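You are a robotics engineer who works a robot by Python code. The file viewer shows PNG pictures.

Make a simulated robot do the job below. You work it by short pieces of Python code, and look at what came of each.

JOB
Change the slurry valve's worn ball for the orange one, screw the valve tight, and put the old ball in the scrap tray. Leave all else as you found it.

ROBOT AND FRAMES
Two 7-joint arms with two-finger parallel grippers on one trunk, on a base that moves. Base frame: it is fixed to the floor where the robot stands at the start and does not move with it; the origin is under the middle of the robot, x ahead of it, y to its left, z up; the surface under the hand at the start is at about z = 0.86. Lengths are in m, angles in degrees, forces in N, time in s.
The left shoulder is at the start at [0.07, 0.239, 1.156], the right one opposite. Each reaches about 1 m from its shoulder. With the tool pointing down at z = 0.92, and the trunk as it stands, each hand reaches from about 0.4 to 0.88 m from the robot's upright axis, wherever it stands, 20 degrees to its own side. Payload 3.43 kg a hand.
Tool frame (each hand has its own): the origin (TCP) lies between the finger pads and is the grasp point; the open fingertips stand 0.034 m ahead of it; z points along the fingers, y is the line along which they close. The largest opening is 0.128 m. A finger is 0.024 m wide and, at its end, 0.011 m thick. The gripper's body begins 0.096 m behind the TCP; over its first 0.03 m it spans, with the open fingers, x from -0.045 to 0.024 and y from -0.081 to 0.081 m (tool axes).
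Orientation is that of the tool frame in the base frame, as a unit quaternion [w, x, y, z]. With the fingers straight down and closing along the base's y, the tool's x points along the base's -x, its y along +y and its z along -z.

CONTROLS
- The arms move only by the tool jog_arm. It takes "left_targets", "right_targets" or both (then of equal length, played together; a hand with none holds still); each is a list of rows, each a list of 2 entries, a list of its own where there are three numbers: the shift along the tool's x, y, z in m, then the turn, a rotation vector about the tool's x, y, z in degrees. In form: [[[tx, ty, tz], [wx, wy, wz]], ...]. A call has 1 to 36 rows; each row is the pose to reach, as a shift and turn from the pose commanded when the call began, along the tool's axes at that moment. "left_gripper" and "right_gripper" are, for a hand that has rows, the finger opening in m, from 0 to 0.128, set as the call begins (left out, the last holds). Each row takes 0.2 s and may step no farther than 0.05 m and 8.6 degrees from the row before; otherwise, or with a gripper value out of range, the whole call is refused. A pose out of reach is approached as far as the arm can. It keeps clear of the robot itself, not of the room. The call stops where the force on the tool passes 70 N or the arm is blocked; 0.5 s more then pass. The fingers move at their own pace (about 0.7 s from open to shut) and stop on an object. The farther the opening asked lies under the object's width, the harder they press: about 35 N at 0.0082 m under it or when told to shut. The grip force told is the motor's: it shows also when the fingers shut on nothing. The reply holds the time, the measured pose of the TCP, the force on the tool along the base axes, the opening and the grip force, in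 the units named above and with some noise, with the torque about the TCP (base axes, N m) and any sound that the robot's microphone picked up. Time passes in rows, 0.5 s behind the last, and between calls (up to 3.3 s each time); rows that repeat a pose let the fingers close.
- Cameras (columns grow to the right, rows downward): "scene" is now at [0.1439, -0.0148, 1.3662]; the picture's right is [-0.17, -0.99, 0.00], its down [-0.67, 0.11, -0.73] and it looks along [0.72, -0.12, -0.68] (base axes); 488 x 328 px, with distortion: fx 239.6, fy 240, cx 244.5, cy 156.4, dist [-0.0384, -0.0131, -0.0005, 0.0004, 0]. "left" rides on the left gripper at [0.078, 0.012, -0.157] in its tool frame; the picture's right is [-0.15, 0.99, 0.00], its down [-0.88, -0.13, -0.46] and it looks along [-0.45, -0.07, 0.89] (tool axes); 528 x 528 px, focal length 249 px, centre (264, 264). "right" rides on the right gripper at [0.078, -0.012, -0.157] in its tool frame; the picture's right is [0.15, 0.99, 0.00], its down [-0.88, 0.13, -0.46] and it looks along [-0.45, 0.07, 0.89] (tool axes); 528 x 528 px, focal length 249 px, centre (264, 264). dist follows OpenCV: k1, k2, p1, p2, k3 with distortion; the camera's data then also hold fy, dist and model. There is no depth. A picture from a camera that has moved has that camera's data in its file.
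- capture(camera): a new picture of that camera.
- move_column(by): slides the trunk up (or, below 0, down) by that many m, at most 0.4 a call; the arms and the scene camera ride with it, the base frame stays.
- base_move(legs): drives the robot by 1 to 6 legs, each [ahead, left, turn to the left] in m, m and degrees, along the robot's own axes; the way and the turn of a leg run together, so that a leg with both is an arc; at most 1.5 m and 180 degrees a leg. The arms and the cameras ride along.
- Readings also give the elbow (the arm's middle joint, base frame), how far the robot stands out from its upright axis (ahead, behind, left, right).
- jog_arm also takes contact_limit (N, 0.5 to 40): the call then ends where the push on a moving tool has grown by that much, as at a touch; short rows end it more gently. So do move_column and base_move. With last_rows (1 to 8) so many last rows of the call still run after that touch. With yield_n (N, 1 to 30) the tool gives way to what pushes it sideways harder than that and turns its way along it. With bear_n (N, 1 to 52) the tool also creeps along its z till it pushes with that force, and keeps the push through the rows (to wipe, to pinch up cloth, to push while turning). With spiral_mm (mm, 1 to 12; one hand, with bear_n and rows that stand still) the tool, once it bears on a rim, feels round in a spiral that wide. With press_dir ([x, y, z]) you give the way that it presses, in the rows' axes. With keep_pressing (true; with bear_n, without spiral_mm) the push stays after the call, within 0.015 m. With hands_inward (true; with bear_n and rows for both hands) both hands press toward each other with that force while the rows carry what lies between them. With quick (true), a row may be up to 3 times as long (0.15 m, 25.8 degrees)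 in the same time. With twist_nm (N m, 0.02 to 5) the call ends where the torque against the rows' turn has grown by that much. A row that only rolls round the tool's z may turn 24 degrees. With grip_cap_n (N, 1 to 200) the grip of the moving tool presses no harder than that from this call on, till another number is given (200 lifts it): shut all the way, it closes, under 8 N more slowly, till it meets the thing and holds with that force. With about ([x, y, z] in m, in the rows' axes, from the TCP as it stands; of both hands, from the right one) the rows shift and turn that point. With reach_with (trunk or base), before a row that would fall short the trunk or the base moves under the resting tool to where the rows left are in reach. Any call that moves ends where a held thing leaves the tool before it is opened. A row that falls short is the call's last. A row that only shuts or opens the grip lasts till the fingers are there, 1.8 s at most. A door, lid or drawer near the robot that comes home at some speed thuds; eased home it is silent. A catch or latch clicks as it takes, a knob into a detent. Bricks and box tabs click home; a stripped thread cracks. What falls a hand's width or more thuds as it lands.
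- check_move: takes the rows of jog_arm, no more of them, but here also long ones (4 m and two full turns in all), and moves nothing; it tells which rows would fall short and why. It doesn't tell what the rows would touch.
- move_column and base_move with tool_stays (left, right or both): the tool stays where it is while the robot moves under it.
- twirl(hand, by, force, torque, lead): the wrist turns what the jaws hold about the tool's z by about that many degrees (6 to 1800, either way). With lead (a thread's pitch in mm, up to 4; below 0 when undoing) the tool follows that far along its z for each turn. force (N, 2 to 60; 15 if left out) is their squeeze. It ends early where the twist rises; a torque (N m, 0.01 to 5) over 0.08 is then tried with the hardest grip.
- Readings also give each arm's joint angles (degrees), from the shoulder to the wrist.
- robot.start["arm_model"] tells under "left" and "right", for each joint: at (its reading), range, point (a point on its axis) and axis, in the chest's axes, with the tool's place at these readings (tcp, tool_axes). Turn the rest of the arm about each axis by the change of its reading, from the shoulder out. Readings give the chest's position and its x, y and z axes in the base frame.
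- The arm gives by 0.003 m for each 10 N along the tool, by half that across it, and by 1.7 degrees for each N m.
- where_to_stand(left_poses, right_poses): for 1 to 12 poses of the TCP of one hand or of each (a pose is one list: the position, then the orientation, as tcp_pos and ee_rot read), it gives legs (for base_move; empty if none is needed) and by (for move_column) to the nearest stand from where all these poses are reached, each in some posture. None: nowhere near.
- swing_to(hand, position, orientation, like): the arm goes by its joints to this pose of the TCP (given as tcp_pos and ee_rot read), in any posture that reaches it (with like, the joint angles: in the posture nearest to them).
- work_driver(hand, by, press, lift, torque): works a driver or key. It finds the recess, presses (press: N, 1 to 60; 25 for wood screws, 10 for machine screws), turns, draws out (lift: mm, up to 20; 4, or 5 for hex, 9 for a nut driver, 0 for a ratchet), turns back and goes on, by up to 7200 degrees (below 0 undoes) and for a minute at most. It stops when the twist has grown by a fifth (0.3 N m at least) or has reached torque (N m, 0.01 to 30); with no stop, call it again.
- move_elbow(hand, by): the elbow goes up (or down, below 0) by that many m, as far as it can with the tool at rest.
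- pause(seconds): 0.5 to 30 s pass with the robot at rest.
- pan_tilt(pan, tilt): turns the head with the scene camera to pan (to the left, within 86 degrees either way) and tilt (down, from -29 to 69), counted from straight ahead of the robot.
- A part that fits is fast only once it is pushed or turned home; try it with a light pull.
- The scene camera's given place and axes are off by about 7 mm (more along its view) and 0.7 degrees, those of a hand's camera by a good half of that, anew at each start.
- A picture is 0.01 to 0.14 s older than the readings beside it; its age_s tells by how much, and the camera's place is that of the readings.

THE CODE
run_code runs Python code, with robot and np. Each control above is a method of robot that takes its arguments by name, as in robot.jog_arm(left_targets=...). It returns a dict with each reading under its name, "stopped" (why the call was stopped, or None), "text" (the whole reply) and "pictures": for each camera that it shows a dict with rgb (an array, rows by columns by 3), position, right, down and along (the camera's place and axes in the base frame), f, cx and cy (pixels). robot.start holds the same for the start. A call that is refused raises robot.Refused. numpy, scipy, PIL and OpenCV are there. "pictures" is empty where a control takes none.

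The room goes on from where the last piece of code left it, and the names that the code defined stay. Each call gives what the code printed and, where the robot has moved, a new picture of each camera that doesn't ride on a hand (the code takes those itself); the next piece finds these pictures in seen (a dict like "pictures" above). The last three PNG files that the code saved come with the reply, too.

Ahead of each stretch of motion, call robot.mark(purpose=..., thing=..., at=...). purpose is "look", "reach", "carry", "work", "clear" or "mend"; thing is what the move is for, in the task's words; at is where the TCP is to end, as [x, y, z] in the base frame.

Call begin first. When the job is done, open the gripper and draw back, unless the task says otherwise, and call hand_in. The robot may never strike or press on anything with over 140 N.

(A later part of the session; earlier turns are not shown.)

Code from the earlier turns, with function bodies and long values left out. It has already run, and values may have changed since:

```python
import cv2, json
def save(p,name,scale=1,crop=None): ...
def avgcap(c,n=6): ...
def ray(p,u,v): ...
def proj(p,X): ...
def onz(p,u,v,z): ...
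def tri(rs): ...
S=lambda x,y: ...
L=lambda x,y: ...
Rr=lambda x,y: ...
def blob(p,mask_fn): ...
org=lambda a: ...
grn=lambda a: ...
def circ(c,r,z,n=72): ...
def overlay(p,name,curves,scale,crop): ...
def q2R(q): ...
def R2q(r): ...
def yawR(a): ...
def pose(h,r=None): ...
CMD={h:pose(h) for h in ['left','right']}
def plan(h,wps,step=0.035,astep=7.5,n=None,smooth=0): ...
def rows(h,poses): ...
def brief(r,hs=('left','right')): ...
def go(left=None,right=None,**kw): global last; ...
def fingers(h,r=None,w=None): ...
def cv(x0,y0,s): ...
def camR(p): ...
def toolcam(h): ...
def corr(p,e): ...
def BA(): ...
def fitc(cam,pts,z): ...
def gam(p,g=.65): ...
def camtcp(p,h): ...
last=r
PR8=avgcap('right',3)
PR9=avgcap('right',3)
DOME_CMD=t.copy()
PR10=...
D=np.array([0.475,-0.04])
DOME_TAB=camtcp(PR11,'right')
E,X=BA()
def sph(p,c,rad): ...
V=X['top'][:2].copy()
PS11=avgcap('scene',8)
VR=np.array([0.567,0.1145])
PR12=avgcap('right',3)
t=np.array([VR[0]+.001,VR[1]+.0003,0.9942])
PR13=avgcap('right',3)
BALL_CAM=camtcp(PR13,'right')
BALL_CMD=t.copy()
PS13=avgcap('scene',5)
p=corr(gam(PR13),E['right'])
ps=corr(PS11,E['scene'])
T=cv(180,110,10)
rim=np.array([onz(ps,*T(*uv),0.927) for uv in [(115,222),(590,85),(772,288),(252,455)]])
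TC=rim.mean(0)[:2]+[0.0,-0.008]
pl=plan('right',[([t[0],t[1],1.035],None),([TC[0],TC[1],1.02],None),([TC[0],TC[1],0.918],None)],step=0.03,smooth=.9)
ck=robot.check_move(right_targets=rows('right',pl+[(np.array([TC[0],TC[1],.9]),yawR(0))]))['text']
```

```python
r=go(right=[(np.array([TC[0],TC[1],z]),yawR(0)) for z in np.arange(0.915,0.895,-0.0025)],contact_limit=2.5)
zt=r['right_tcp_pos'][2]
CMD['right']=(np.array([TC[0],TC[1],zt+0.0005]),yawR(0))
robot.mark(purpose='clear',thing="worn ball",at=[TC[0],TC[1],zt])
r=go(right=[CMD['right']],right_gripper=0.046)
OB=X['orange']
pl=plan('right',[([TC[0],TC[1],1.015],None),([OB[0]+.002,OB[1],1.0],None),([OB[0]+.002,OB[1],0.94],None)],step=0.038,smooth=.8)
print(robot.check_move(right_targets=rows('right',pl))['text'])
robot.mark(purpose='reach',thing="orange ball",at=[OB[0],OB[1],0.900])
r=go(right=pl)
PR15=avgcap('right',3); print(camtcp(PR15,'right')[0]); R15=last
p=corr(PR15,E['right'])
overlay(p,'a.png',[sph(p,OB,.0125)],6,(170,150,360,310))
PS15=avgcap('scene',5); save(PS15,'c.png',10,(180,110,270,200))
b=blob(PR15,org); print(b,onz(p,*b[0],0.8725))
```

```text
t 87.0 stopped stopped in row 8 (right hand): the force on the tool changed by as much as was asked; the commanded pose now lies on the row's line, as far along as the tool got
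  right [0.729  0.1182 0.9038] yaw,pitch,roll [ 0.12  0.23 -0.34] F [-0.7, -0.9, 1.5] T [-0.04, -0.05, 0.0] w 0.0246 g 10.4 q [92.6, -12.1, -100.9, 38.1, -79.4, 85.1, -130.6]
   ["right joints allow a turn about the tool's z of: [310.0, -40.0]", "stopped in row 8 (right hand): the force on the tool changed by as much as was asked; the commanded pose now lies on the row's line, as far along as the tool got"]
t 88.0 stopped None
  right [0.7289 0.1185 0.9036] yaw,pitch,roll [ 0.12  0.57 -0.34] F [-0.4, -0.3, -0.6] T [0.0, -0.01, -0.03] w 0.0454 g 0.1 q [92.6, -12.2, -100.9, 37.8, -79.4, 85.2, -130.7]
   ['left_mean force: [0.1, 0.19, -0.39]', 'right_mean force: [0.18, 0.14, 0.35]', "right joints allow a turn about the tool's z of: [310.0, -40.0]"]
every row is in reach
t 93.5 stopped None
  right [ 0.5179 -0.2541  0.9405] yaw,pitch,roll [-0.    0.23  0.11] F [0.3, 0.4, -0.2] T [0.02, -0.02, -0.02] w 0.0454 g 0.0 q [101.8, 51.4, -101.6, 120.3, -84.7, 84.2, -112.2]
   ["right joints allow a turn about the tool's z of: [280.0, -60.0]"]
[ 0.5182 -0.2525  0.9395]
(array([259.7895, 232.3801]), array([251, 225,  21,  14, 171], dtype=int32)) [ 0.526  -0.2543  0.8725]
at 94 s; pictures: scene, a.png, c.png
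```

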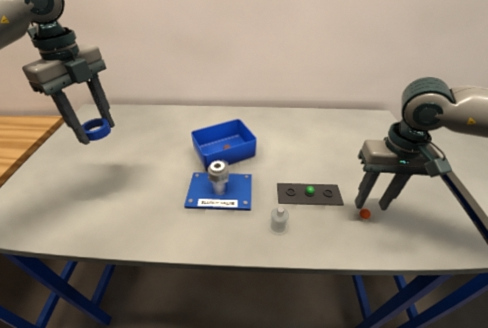

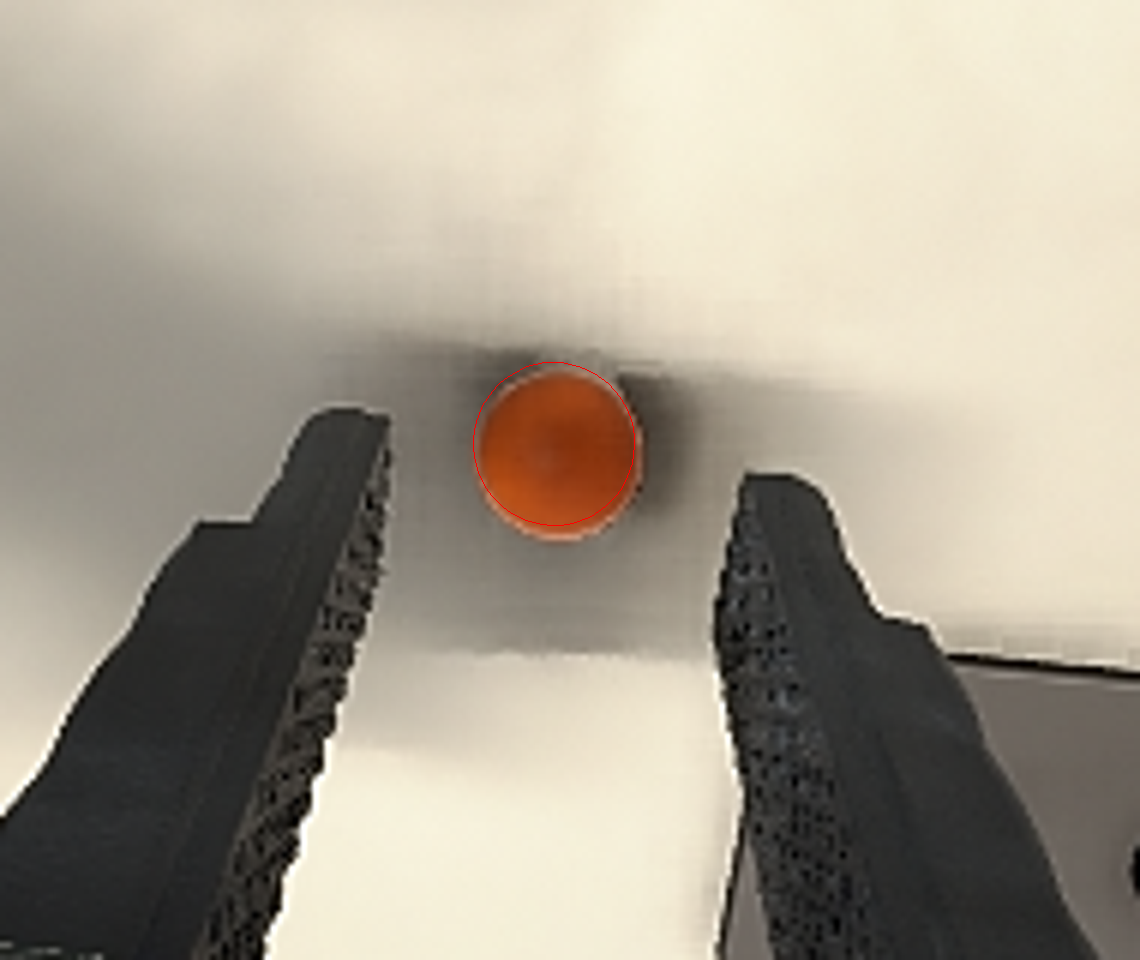

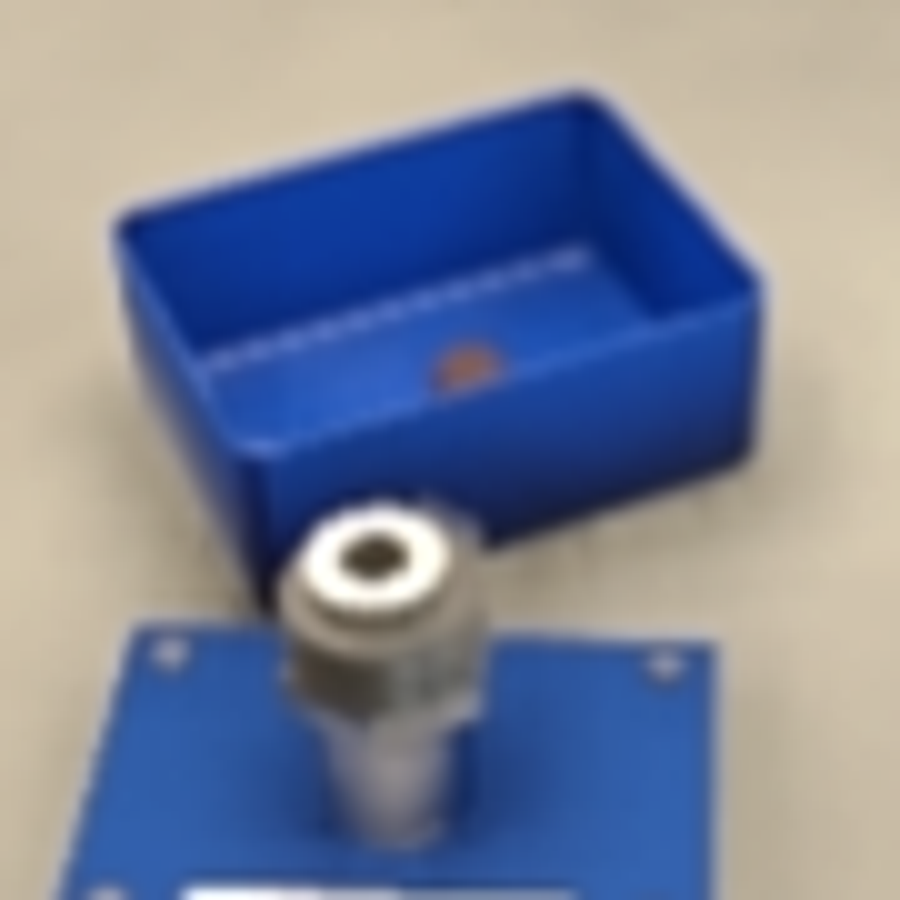

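```python
t=np.array([OB[0]+.0022,OB[1]-.0002,0.9003])
r=go(right=plan('right',[(t,None)],step=0.018),right_gripper=0.038)
r=go(right=[CMD['right']],right_gripper=0.0,grip_cap_n=12)
PR16=avgcap('right',3); print(camtcp(PR16,'right')[0]); R16=last
save(gam(PR16),'a.png',6,(170,150,360,310))
```

```text
t 94.9 stopped None
  right [ 0.5163 -0.2552  0.8995] yaw,pitch,roll [-0.    0.34  0.11] F [-0.3, 0.4, 0.2] T [0.0, -0.01, 0.02] w 0.0395 g 0.0 q [98.7, 51.2, -104.4, 120.6, -89.0, 80.6, -111.5]
   ["right joints allow a turn about the tool's z of: [280.0, -60.0]"]
t 96.5 stopped None
  right [ 0.5156 -0.2559  0.899 ] yaw,pitch,roll [-0.    0.34  0.11] F [0.0, 0.6, -0.2] T [-0.01, -0.01, -0.01] w 0.0246 g 10.1 q [98.7, 51.2, -104.3, 120.6, -89.0, 80.7, -111.5]
   ['left_mean force: [0.11, 0.08, -0.38]', 'right_mean force: [-0.08, -0.1, 0.09]', "right joints allow a turn about the tool's z of: [280.0, -60.0]"]
[ 0.5146 -0.2526  0.8983]
at 97 s; pictures: scene, a.png
```

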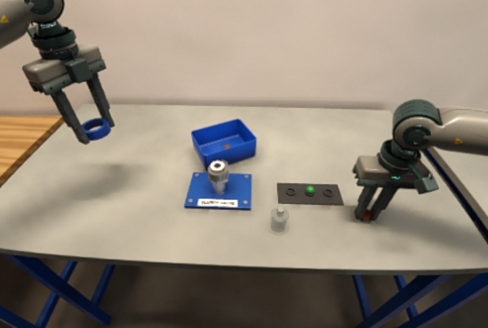

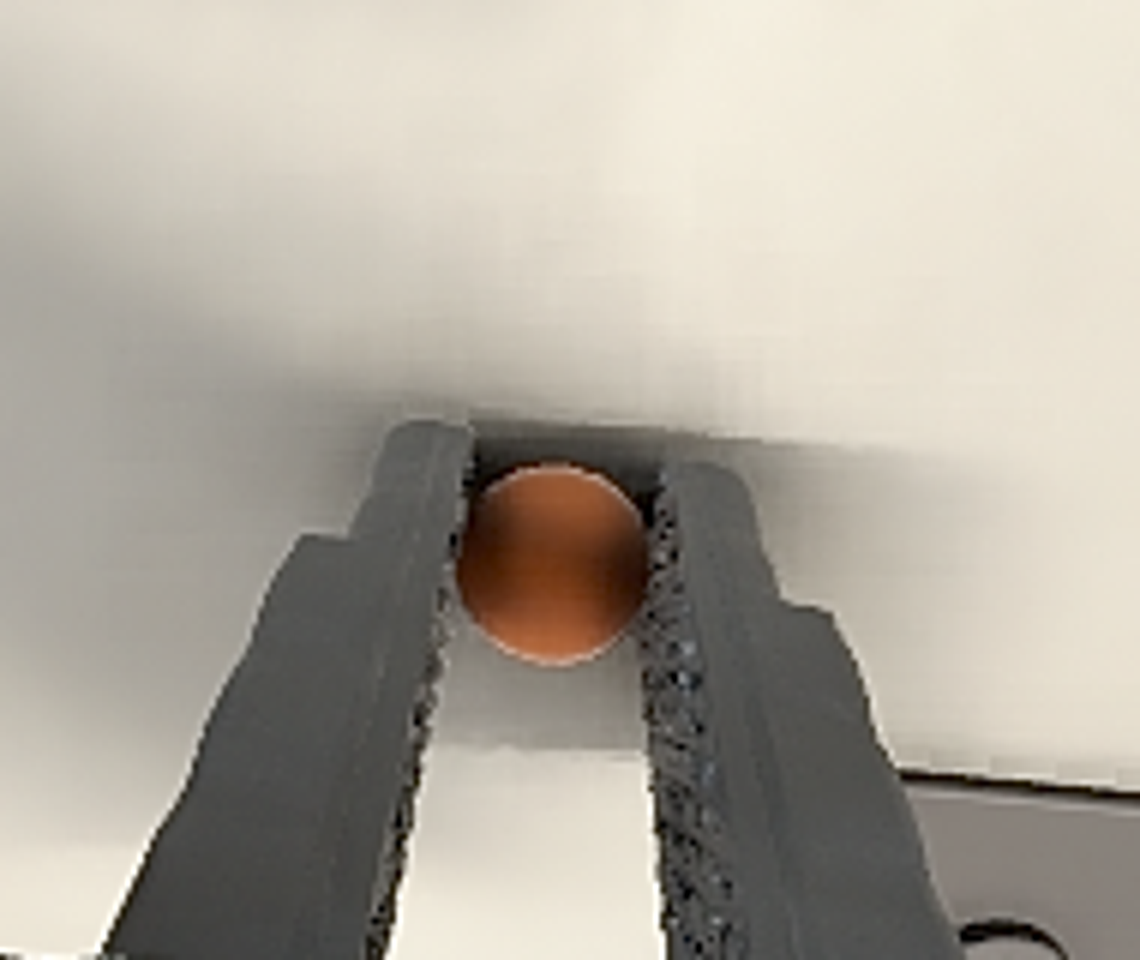

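```python
def boltfix(p,h,verbose=False):
    pc=corr(p,E[h]); a=p['rgb'].astype(float); ds=[]
    for k in ['boltNL','boltNR','boltFL','boltFR']:
        u,v=proj(pc,X[k])[0]; ui,vi=int(round(u)),int(round(v)); w=10
        if not(w<ui<527-w and w<vi<527-w): continue
        sub=a[vi-w:vi+w+1,ui-w:ui+w+1]
        m=((sub[...,0]/np.maximum(sub[...,2],1)>0.88)&(sub[...,0]>120)).astype(np.uint8)
        n,lab,st,ce=cv2.connectedComponentsWithStats(m); i=lab[w,w]
        if i==0 or st[i,2]>16 or st[i,3]>16 or abs(st[i,2]-st[i,3])>2: continue
        q=onz(pc,ce[i][0]+ui-w,ce[i][1]+vi-w,X[k][2]); ds.append((k,(X[k]-q)[:2]))
    if verbose: print(ds)
    dn=[d for k,d in ds if k[4]=='N'] or [d for k,d in ds]
    c=camtcp(p,h)[0].copy()
    if dn: c[:2]+=np.mean(dn,0)
    return c
for n,p in (('8',PR8),('9 dome',PR9),('10',PR10),('12',PR12),('13 ball',PR13)): print(n,camtcp(p,'right')[0],boltfix(p,'right'))
t2=BALL_CMD+[-.001,0,0]
pl=plan('right',[([t[0],t[1],0.99],None),([t[0]+.01,t[1]+.07,1.035],None),([t2[0],t2[1],1.04],None),([t2[0],t2[1],1.008],None)],step=0.035,smooth=.8)
robot.mark(purpose='carry',thing="orange ball",at=[V[0],V[1],0.994])
r=go(right=pl)
PR17=avgcap('right',3); print(camtcp(PR17,'right')[0],boltfix(PR17,'right',True))
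save(gam(PR17),'a.png',6,(170,150,360,310))
PS17=avgcap('scene',5); save(gam(PS17),'b.png',14,(185,145,255,205))
```

```text
8 [0.5629 0.1148 0.9992] [0.5622 0.1145 0.9992]
9 dome [0.567  0.1158 0.9987] [0.565  0.1144 0.9987]
10 [0.5659 0.1163 1.0478] [0.5647 0.1161 1.0478]
12 [0.565  0.1139 1.0225] [0.5642 0.1147 1.0225]
13 ball [0.5659 0.1153 0.9941] [0.5648 0.1155 0.9941]
t 101.6 stopped None
  right [0.5658 0.1142 1.0072] yaw,pitch,roll [ 0.    0.23 -0.  ] F [-0.6, 0.5, 0.0] T [-0.02, 0.0, 0.02] w 0.0246 g 10.1 q [105.2, 1.5, -96.3, 85.4, -74.3, 85.4, -97.6]
   ["right joints allow a turn about the tool's z of: [300.0, -70.0]"]
[('boltNL', array([ 0.    , -0.0012])), ('boltNR', array([ 0.0002, -0.0008])), ('boltFL', array([ 0.0001, -0.0009])), ('boltFR', array([-0.0004, -0.0006]))]
[0.564  0.116  1.0073] [0.5642 0.115  1.0073]
at 102 s; pictures: scene, a.png, b.png
```

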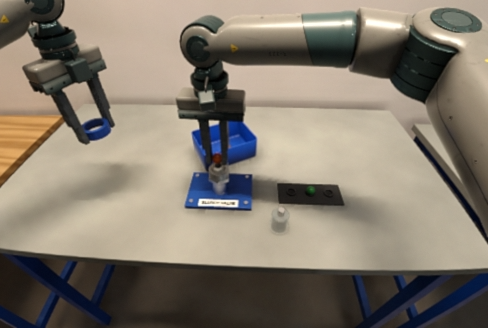

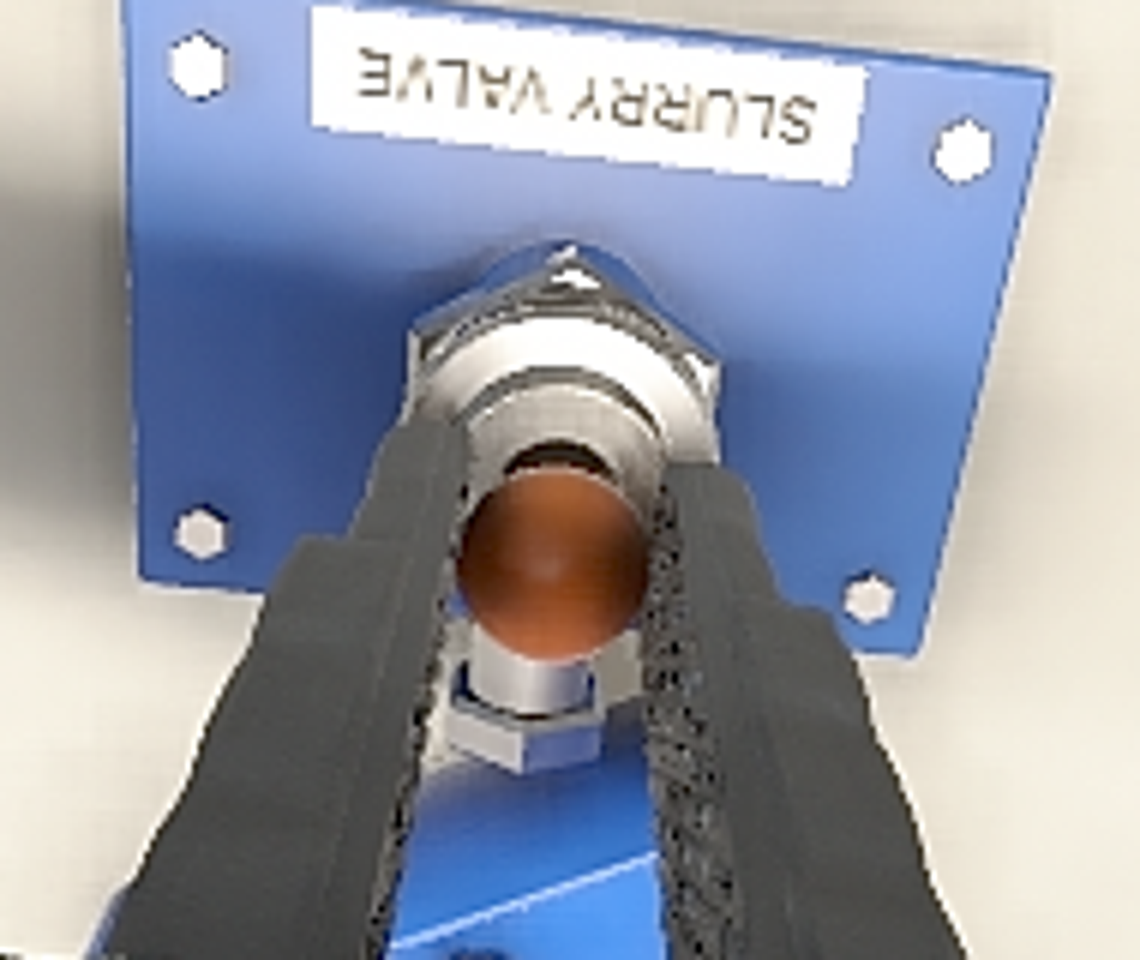

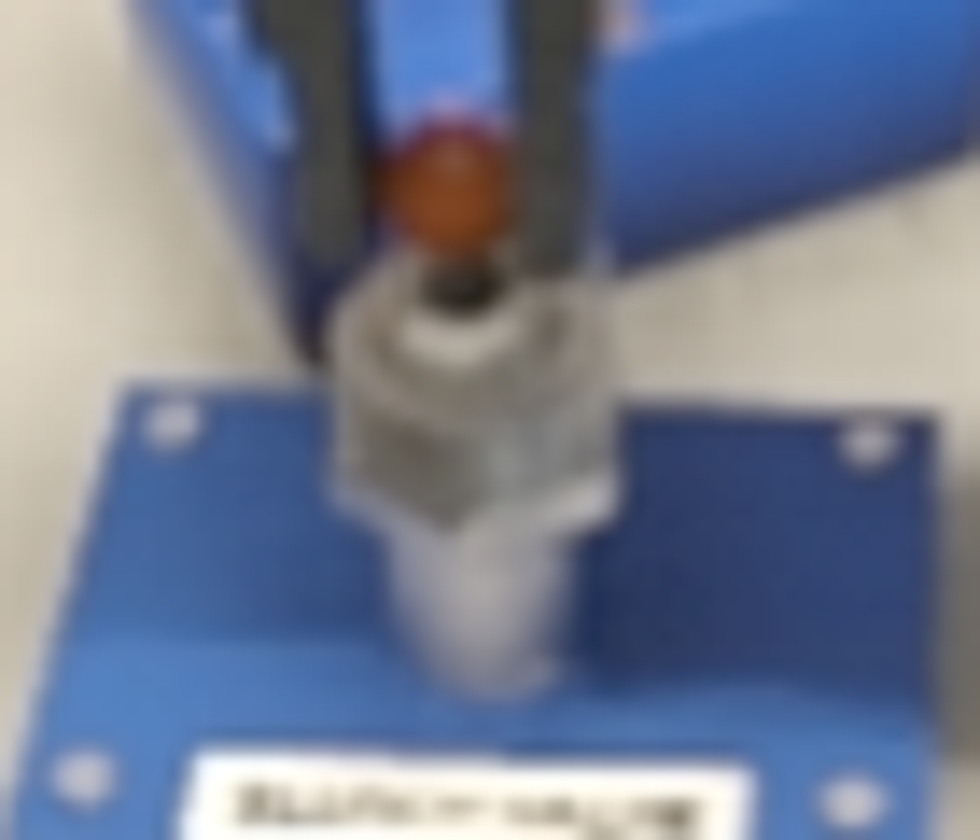

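```python
r=go(right=[(np.array([t2[0],t2[1],z]),yawR(0)) for z in [1.004,1.0,.998,.9965,.995,.9935,.992,.9905,.989,.9875,.986]],contact_limit=2)
zt=r['right_tcp_pos'][2]
CMD['right']=(np.array([t2[0],t2[1],zt]),yawR(0))
PR18=avgcap('right',3); print(camtcp(PR18,'right')[0],boltfix(PR18,'right'))
save(gam(PR18),'a.png',6,(170,150,360,310))
PS18=avgcap('scene',5); save(gam(PS18),'b.png',14,(185,145,255,205))
```

```text
t 103.7 stopped stopped in row 8 (right hand): the force on the tool changed by as much as was asked; the commanded pose now lies on the row's line, as far along as the tool got
  right [0.5651 0.1149 0.9926] yaw,pitch,roll [ 0.    0.23 -0.  ] F [0.8, 0.9, 0.2] T [0.01, -0.03, -0.01] w 0.0246 g 9.1 q [104.1, 1.4, -97.0, 85.7, -75.4, 84.5, -97.3]
   ["right joints allow a turn about the tool's z of: [300.0, -70.0]", "stopped in row 8 (right hand): the force on the tool changed by as much as was asked; the commanded pose now lies on the row's line, as far along as the tool got"]
[0.5648 0.1148 0.9928] [0.5646 0.1153 0.9928]
at 104 s; pictures: scene, a.png, b.png
```

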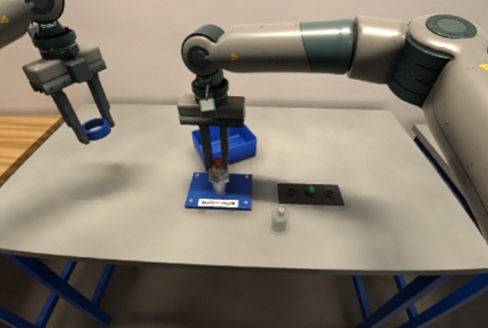

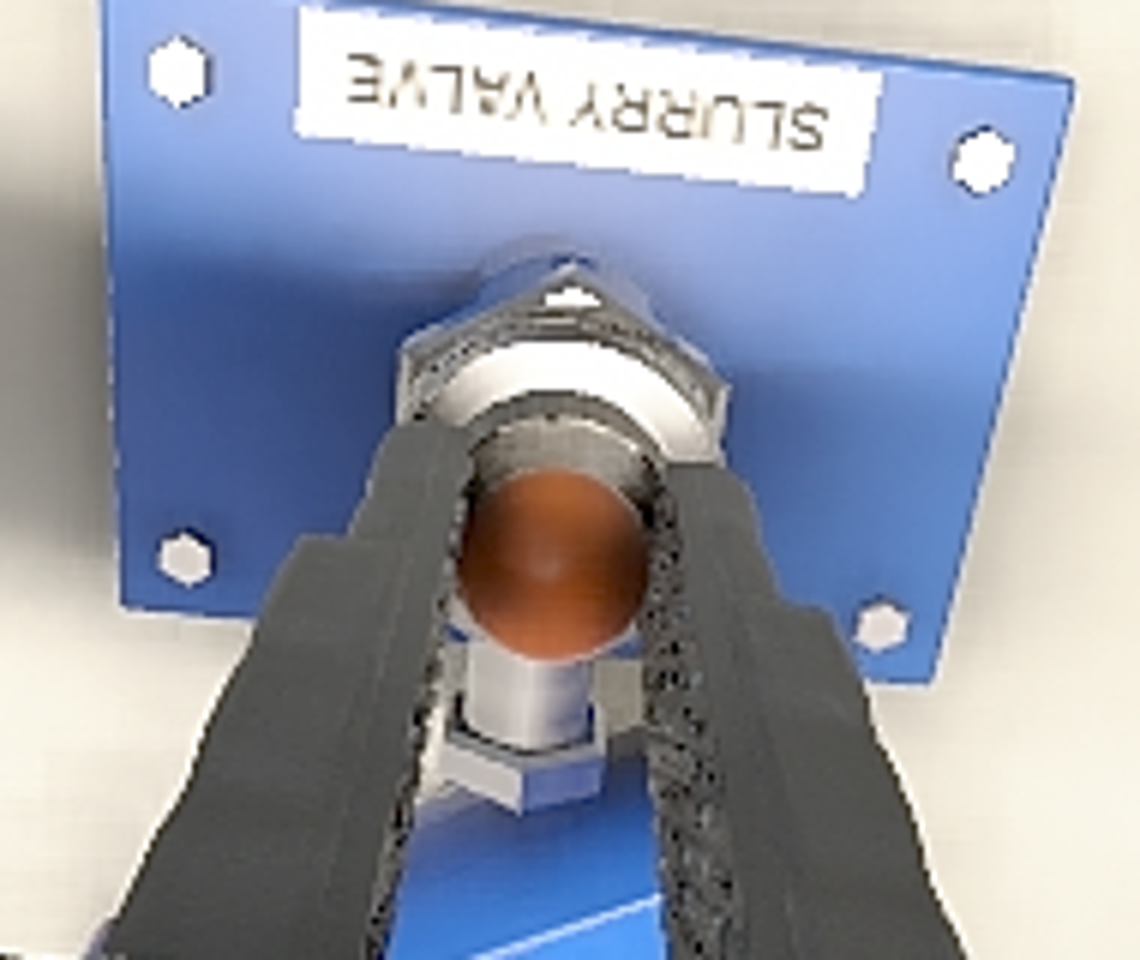

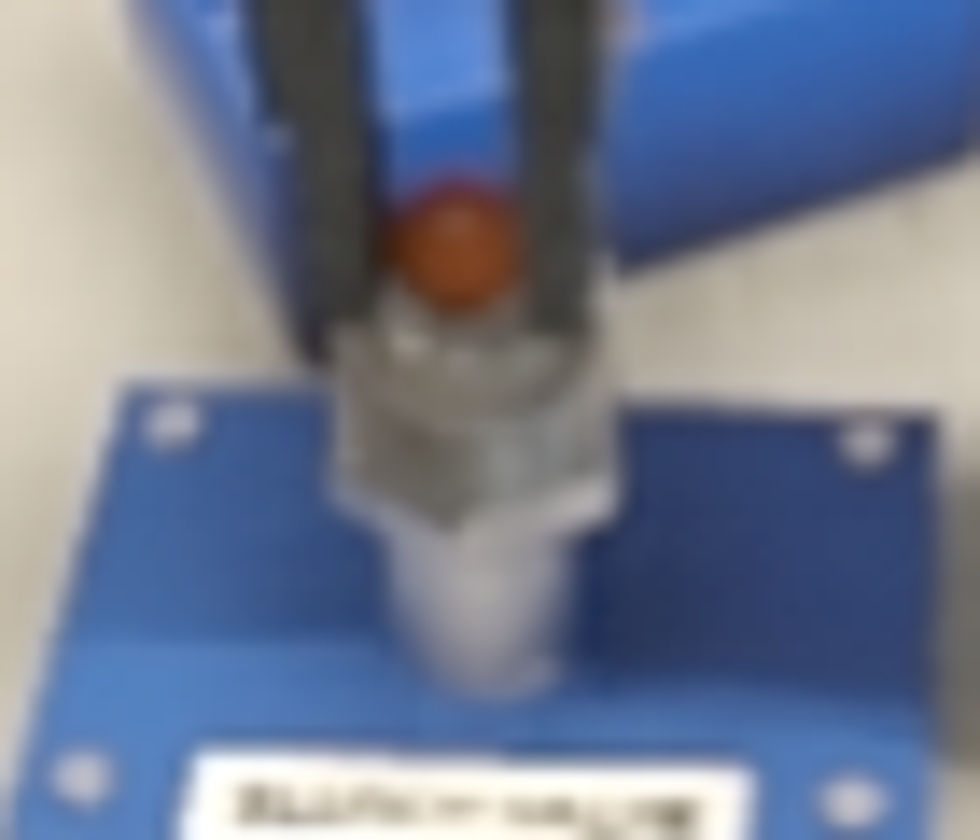

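```python
robot.mark(purpose='clear',thing="orange ball",at=[V[0],V[1],zt])
r=go(right=[CMD['right']],right_gripper=0.058)
robot.mark(purpose='reach',thing="slurry valve's clear dome",at=[D[0],D[1],0.911])
pl=plan('right',[([t2[0],t2[1],1.045],None),([D[0]+.012,D[1]+.02,1.025],None),([D[0],D[1],0.995],None),([D[0],D[1],0.945],None)],step=0.033,smooth=.7)
r=go(right=pl)
PR19=avgcap('right',3); print(camtcp(PR19,'right')[0],DOME_TAB[0])
tcr=corr(toolcam('right'),E['right'])
G4=cv(140,130,4)
print('top in tool when held',onz(tcr,*G4(486,538),-0.014))
q=gam(PR19); q.update(tcr)
dz=camtcp(PR19,'right')[0][2]-DOME_TAB[0][2]
c0=onz(tcr,*G4(486,538),-0.014)
overlay(q,'a.png',[circ(c0,.007,-.014+dz),circ(c0,.024,.051+dz)],6,(170,150,360,310))
PS19=avgcap('scene',5); save(PS19,'b.png',10,(180,110,270,200))
```

```text
t 104.3 stopped None
  right [0.5654 0.1148 0.9925] yaw,pitch,roll [ 0.    0.34 -0.  ] F [-1.0, 0.2, 0.2] T [0.02, -0.01, 0.02] w 0.0577 g 0.1 q [104.1, 1.4, -97.0, 85.6, -75.3, 84.6, -97.4]
   ['left_mean force: [-0.18, -0.11, -0.09]', 'right_mean force: [0.23, 0.29, 0.25]', "right joints allow a turn about the tool's z of: [300.0, -70.0]"]
t 107.4 stopped None
  right [ 0.4735 -0.0418  0.9471] yaw,pitch,roll [ 0.11  0.34 -0.11] F [0.5, -0.7, 1.2] T [0.03, -0.01, 0.01] w 0.0577 g 0.1 q [102.9, 22.9, -100.0, 120.0, -82.0, 79.8, -84.7]
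   ["right joints allow a turn about the tool's z of: [280.0, -80.0]"]
[ 0.4728 -0.0396  0.9476] [ 0.4726 -0.0384  0.9109]
top in tool when held [-0.0003 -0.0006 -0.014 ]
at 107 s; pictures: scene, a.png, b.png
```

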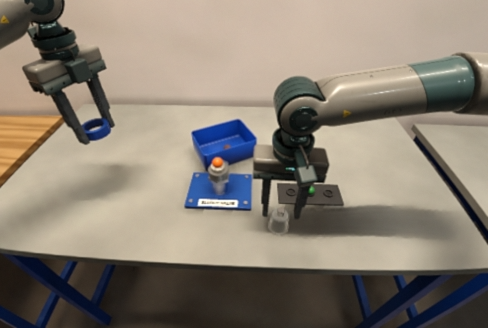

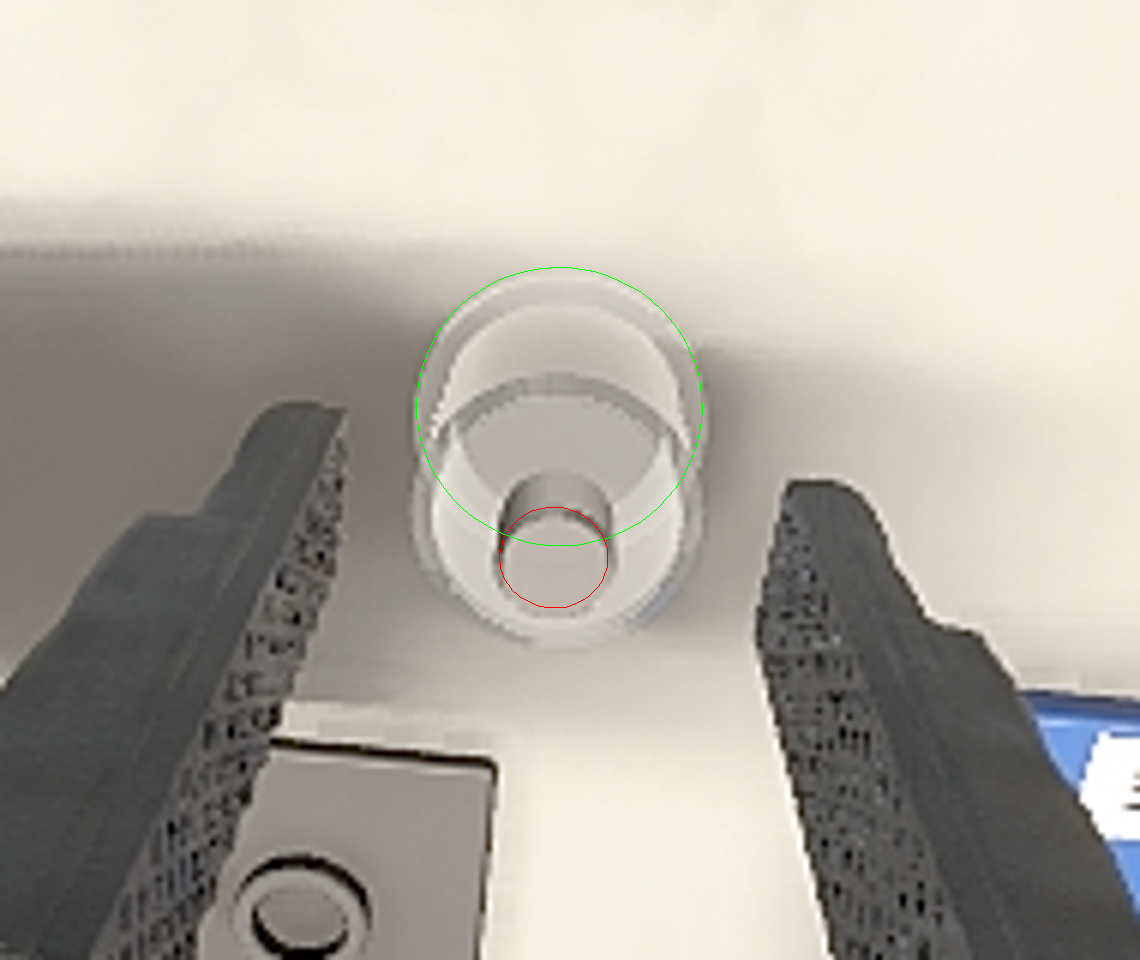

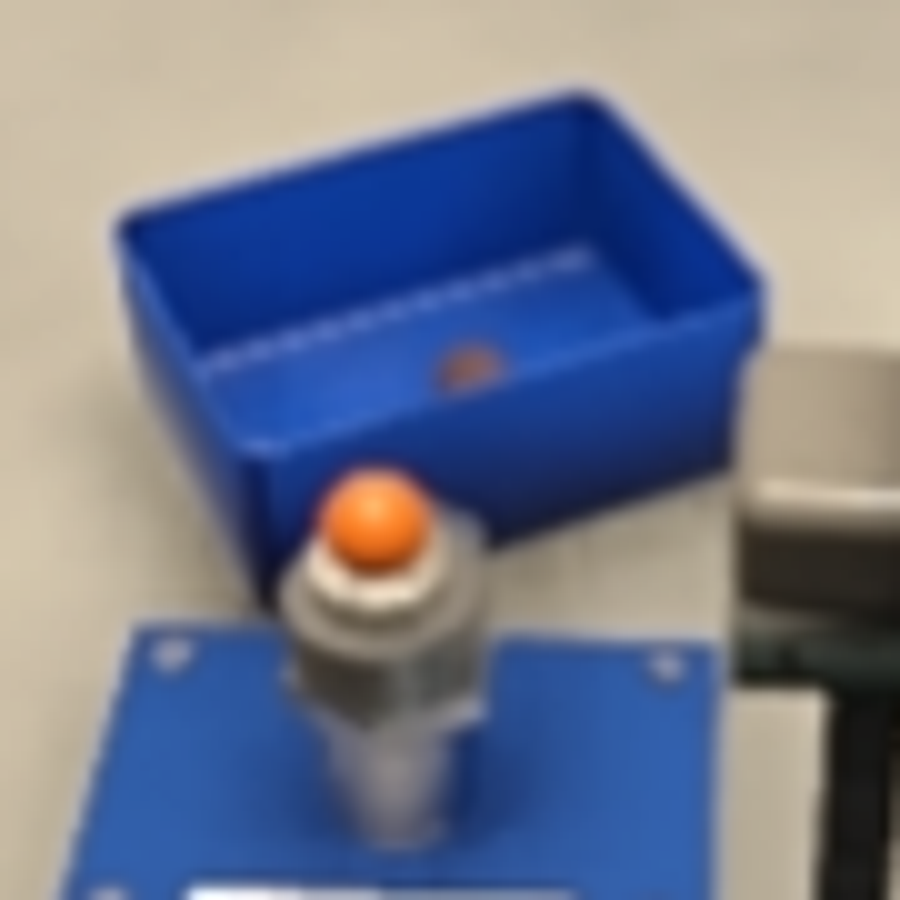

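```python
r=go(right=plan('right',[([D[0]+.0007,D[1],0.9105],None)],step=0.018))
r=go(right=[CMD['right']],right_gripper=0.0,grip_cap_n=15)
PR20=avgcap('right',3); print(camtcp(PR20,'right')[0]); R20=last
if 0.038<r['right_width']<0.043:
    t3=np.array([DOME_CMD[0],DOME_CMD[1]-.0003])
    robot.mark(purpose='carry',thing="slurry valve's clear dome",at=[V[0],V[1],0.999])
    pl=plan('right',[([D[0],D[1],1.0],None),([D[0]+.012,D[1]+.025,1.06],None),([t3[0],t3[1],1.065],None),([t3[0],t3[1],1.036],None)],step=0.033,smooth=.7)
    r=go(right=pl)
    PR21=avgcap('right',3); print(camtcp(PR21,'right')[0],boltfix(PR21,'right',True))
    save(gam(PR21),'a.png',4,(140,130,400,350))
    PS21=avgcap('scene',5); save(gam(PS21),'b.png',10,(175,115,260,215))
    im=np.concatenate([gam(p)['rgb'][170:290,222:302] for p in (PR9,PR10,PR21)],1); save(dict(rgb=im),'c.png',6)
```

```text
t 108.5 stopped None
  right [ 0.4727 -0.0396  0.9123] yaw,pitch,roll [ 0.11  0.34 -0.11] F [-0.7, 0.7, -0.1] T [0.01, 0.02, -0.01] w 0.0577 g 0.1 q [99.6, 22.5, -102.1, 120.2, -86.4, 78.3, -83.7]
   ["right joints allow a turn about the tool's z of: [280.0, -80.0]"]
t 110.0 stopped None
  right [ 0.4717 -0.0406  0.911 ] yaw,pitch,roll [ 0.12  0.34 -0.23] F [-0.6, 0.6, 0.2] T [-0.01, 0.01, 0.0] w 0.0404 g 13.5 q [99.6, 22.3, -102.1, 120.2, -86.3, 78.4, -83.6]
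   ['left_mean force: [-0.16, -0.06, -0.25]', 'right_mean force: [-0.21, -0.05, -0.16]', "right joints allow a turn about the tool's z of: [280.0, -80.0]"]
[ 0.4727 -0.0382  0.9122]
t 113.3 stopped None
  right [0.5662 0.1152 1.0381] yaw,pitch,roll [ 0.    0.11 -0.  ] F [0.7, -0.8, 0.2] T [0.0, 0.01, -0.04] w 0.0404 g 13.5 q [107.4, 1.2, -94.7, 83.9, -72.4, 87.6, -98.5]
   ["right joints allow a turn about the tool's z of: [300.0, -70.0]"]
[('boltNL', array([ 0.0011, -0.0022])), ('boltNR', array([ 0.001 , -0.0014])), ('boltFL', array([ 0.0008, -0.0019])), ('boltFR', array([ 0.0002, -0.0013]))]
[0.5636 0.1181 1.038 ] [0.5647 0.1163 1.038 ]
at 113 s; pictures: scene, a.png, b.png, c.png
```

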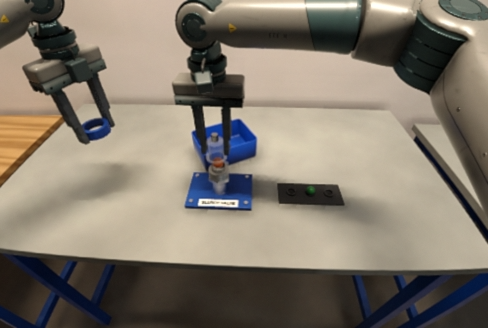

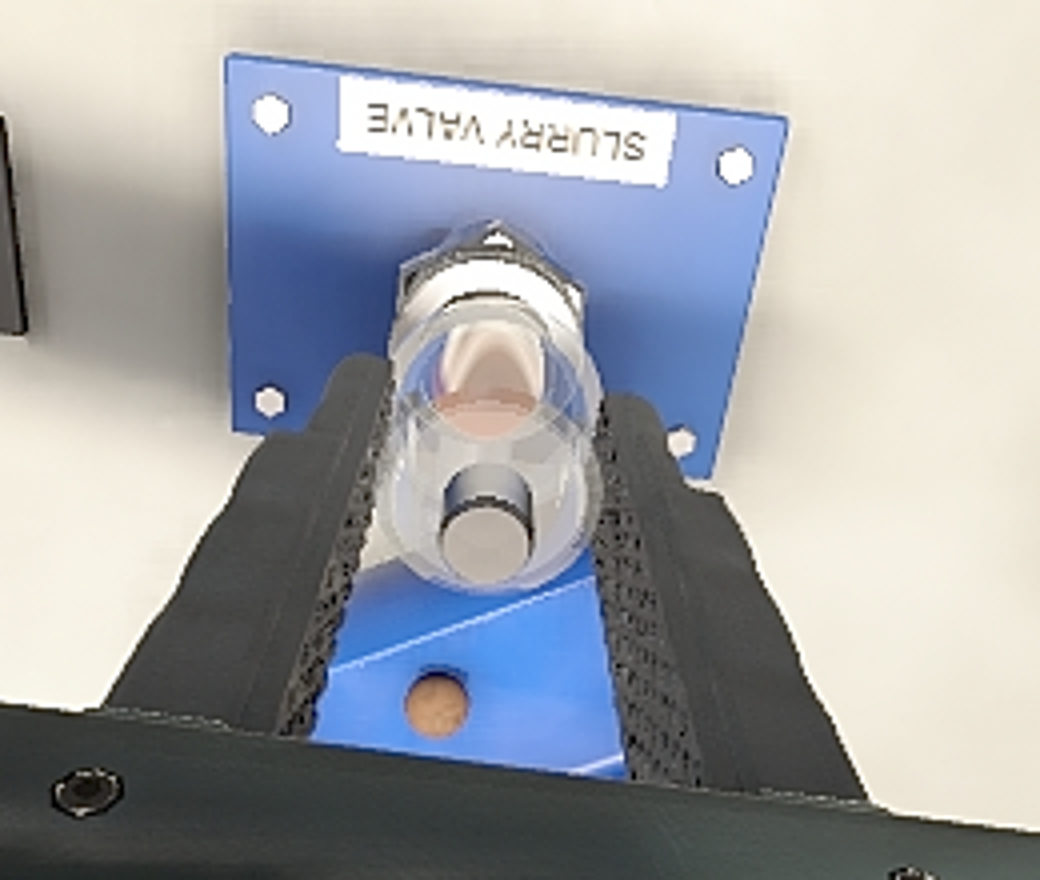

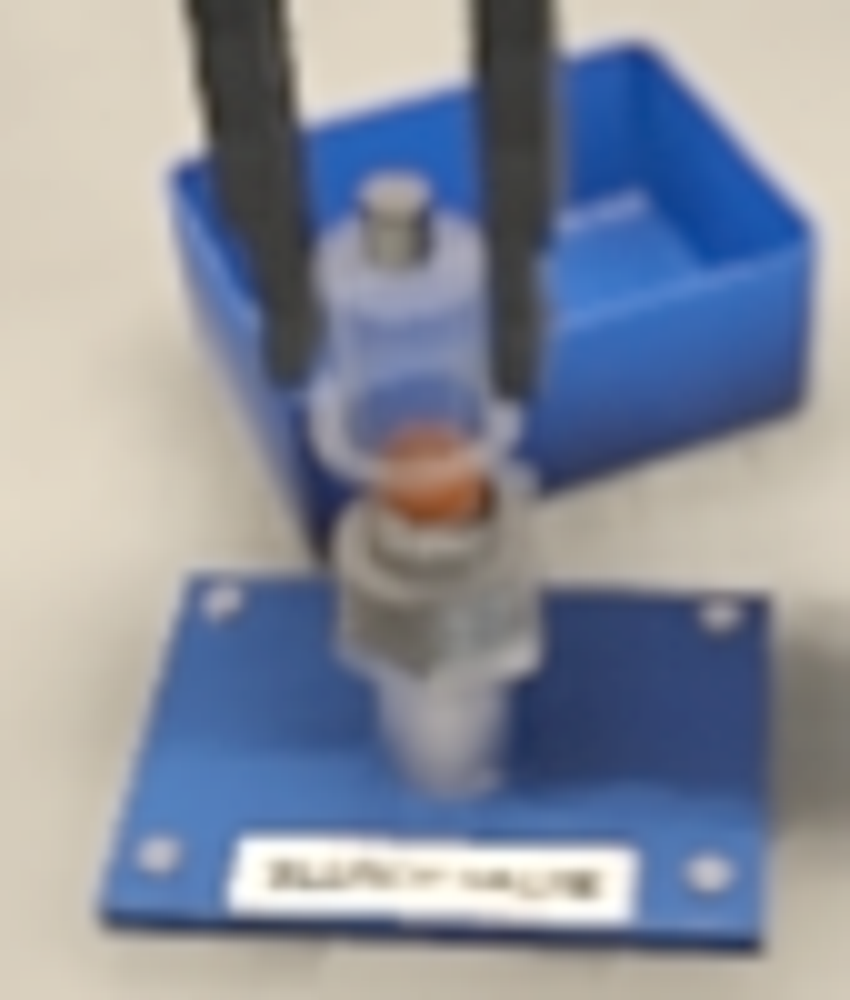

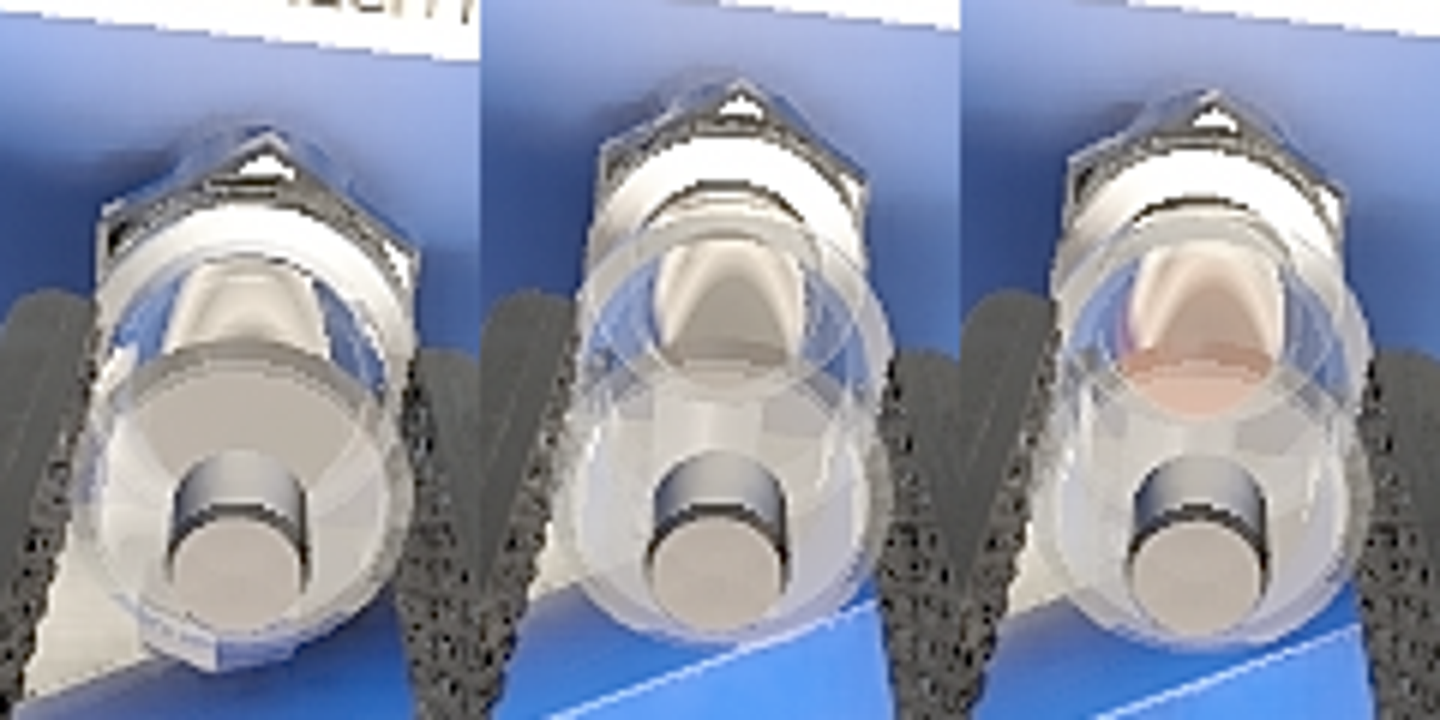

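```python
t3=t3+[0,-.0013]
r=go(right=[(np.array([t3[0],t3[1],z]),yawR(0)) for z in [1.032,1.027,1.022,1.017,1.013,1.010,1.008,1.006,1.004,1.002,1.0,.998,.996,.994,.992]],contact_limit=4)
zt=r['right_tcp_pos'][2]
CMD['right']=(np.array([t3[0],t3[1],zt]),yawR(0))
PR22=avgcap('right',3); print(camtcp(PR22,'right')[0],boltfix(PR22,'right'))
PS22=avgcap('scene',5); save(gam(PS22),'b.png',10,(175,115,260,215))
im=np.concatenate([gam(p)['rgb'][170:290,222:302] for p in (PR9,PR21,PR22)],1); save(dict(rgb=im),'c.png',6)
```

```text
t 116.8 stopped stopped in row 15 (right hand): the force on the tool changed by as much as was asked; the commanded pose now lies on the row's line, as far along as the tool got
  right [0.5659 0.1121 0.9983] yaw,pitch,roll [ 0.    0.11 -0.  ] F [0.6, 1.0, 0.2] T [-0.02, 0.0, 0.0] w 0.0404 g 13.3 q [104.5, 1.7, -96.4, 85.8, -75.2, 85.1, -97.4]
   ["right joints allow a turn about the tool's z of: [300.0, -70.0]", "stopped in row 15 (right hand): the force on the tool changed by as much as was asked; the commanded pose now lies on the row's line, as far along as the tool got"]
[0.5635 0.1143 0.9991] [0.5648 0.1138 0.9991]
at 117 s; pictures: scene, b.png, c.png
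```

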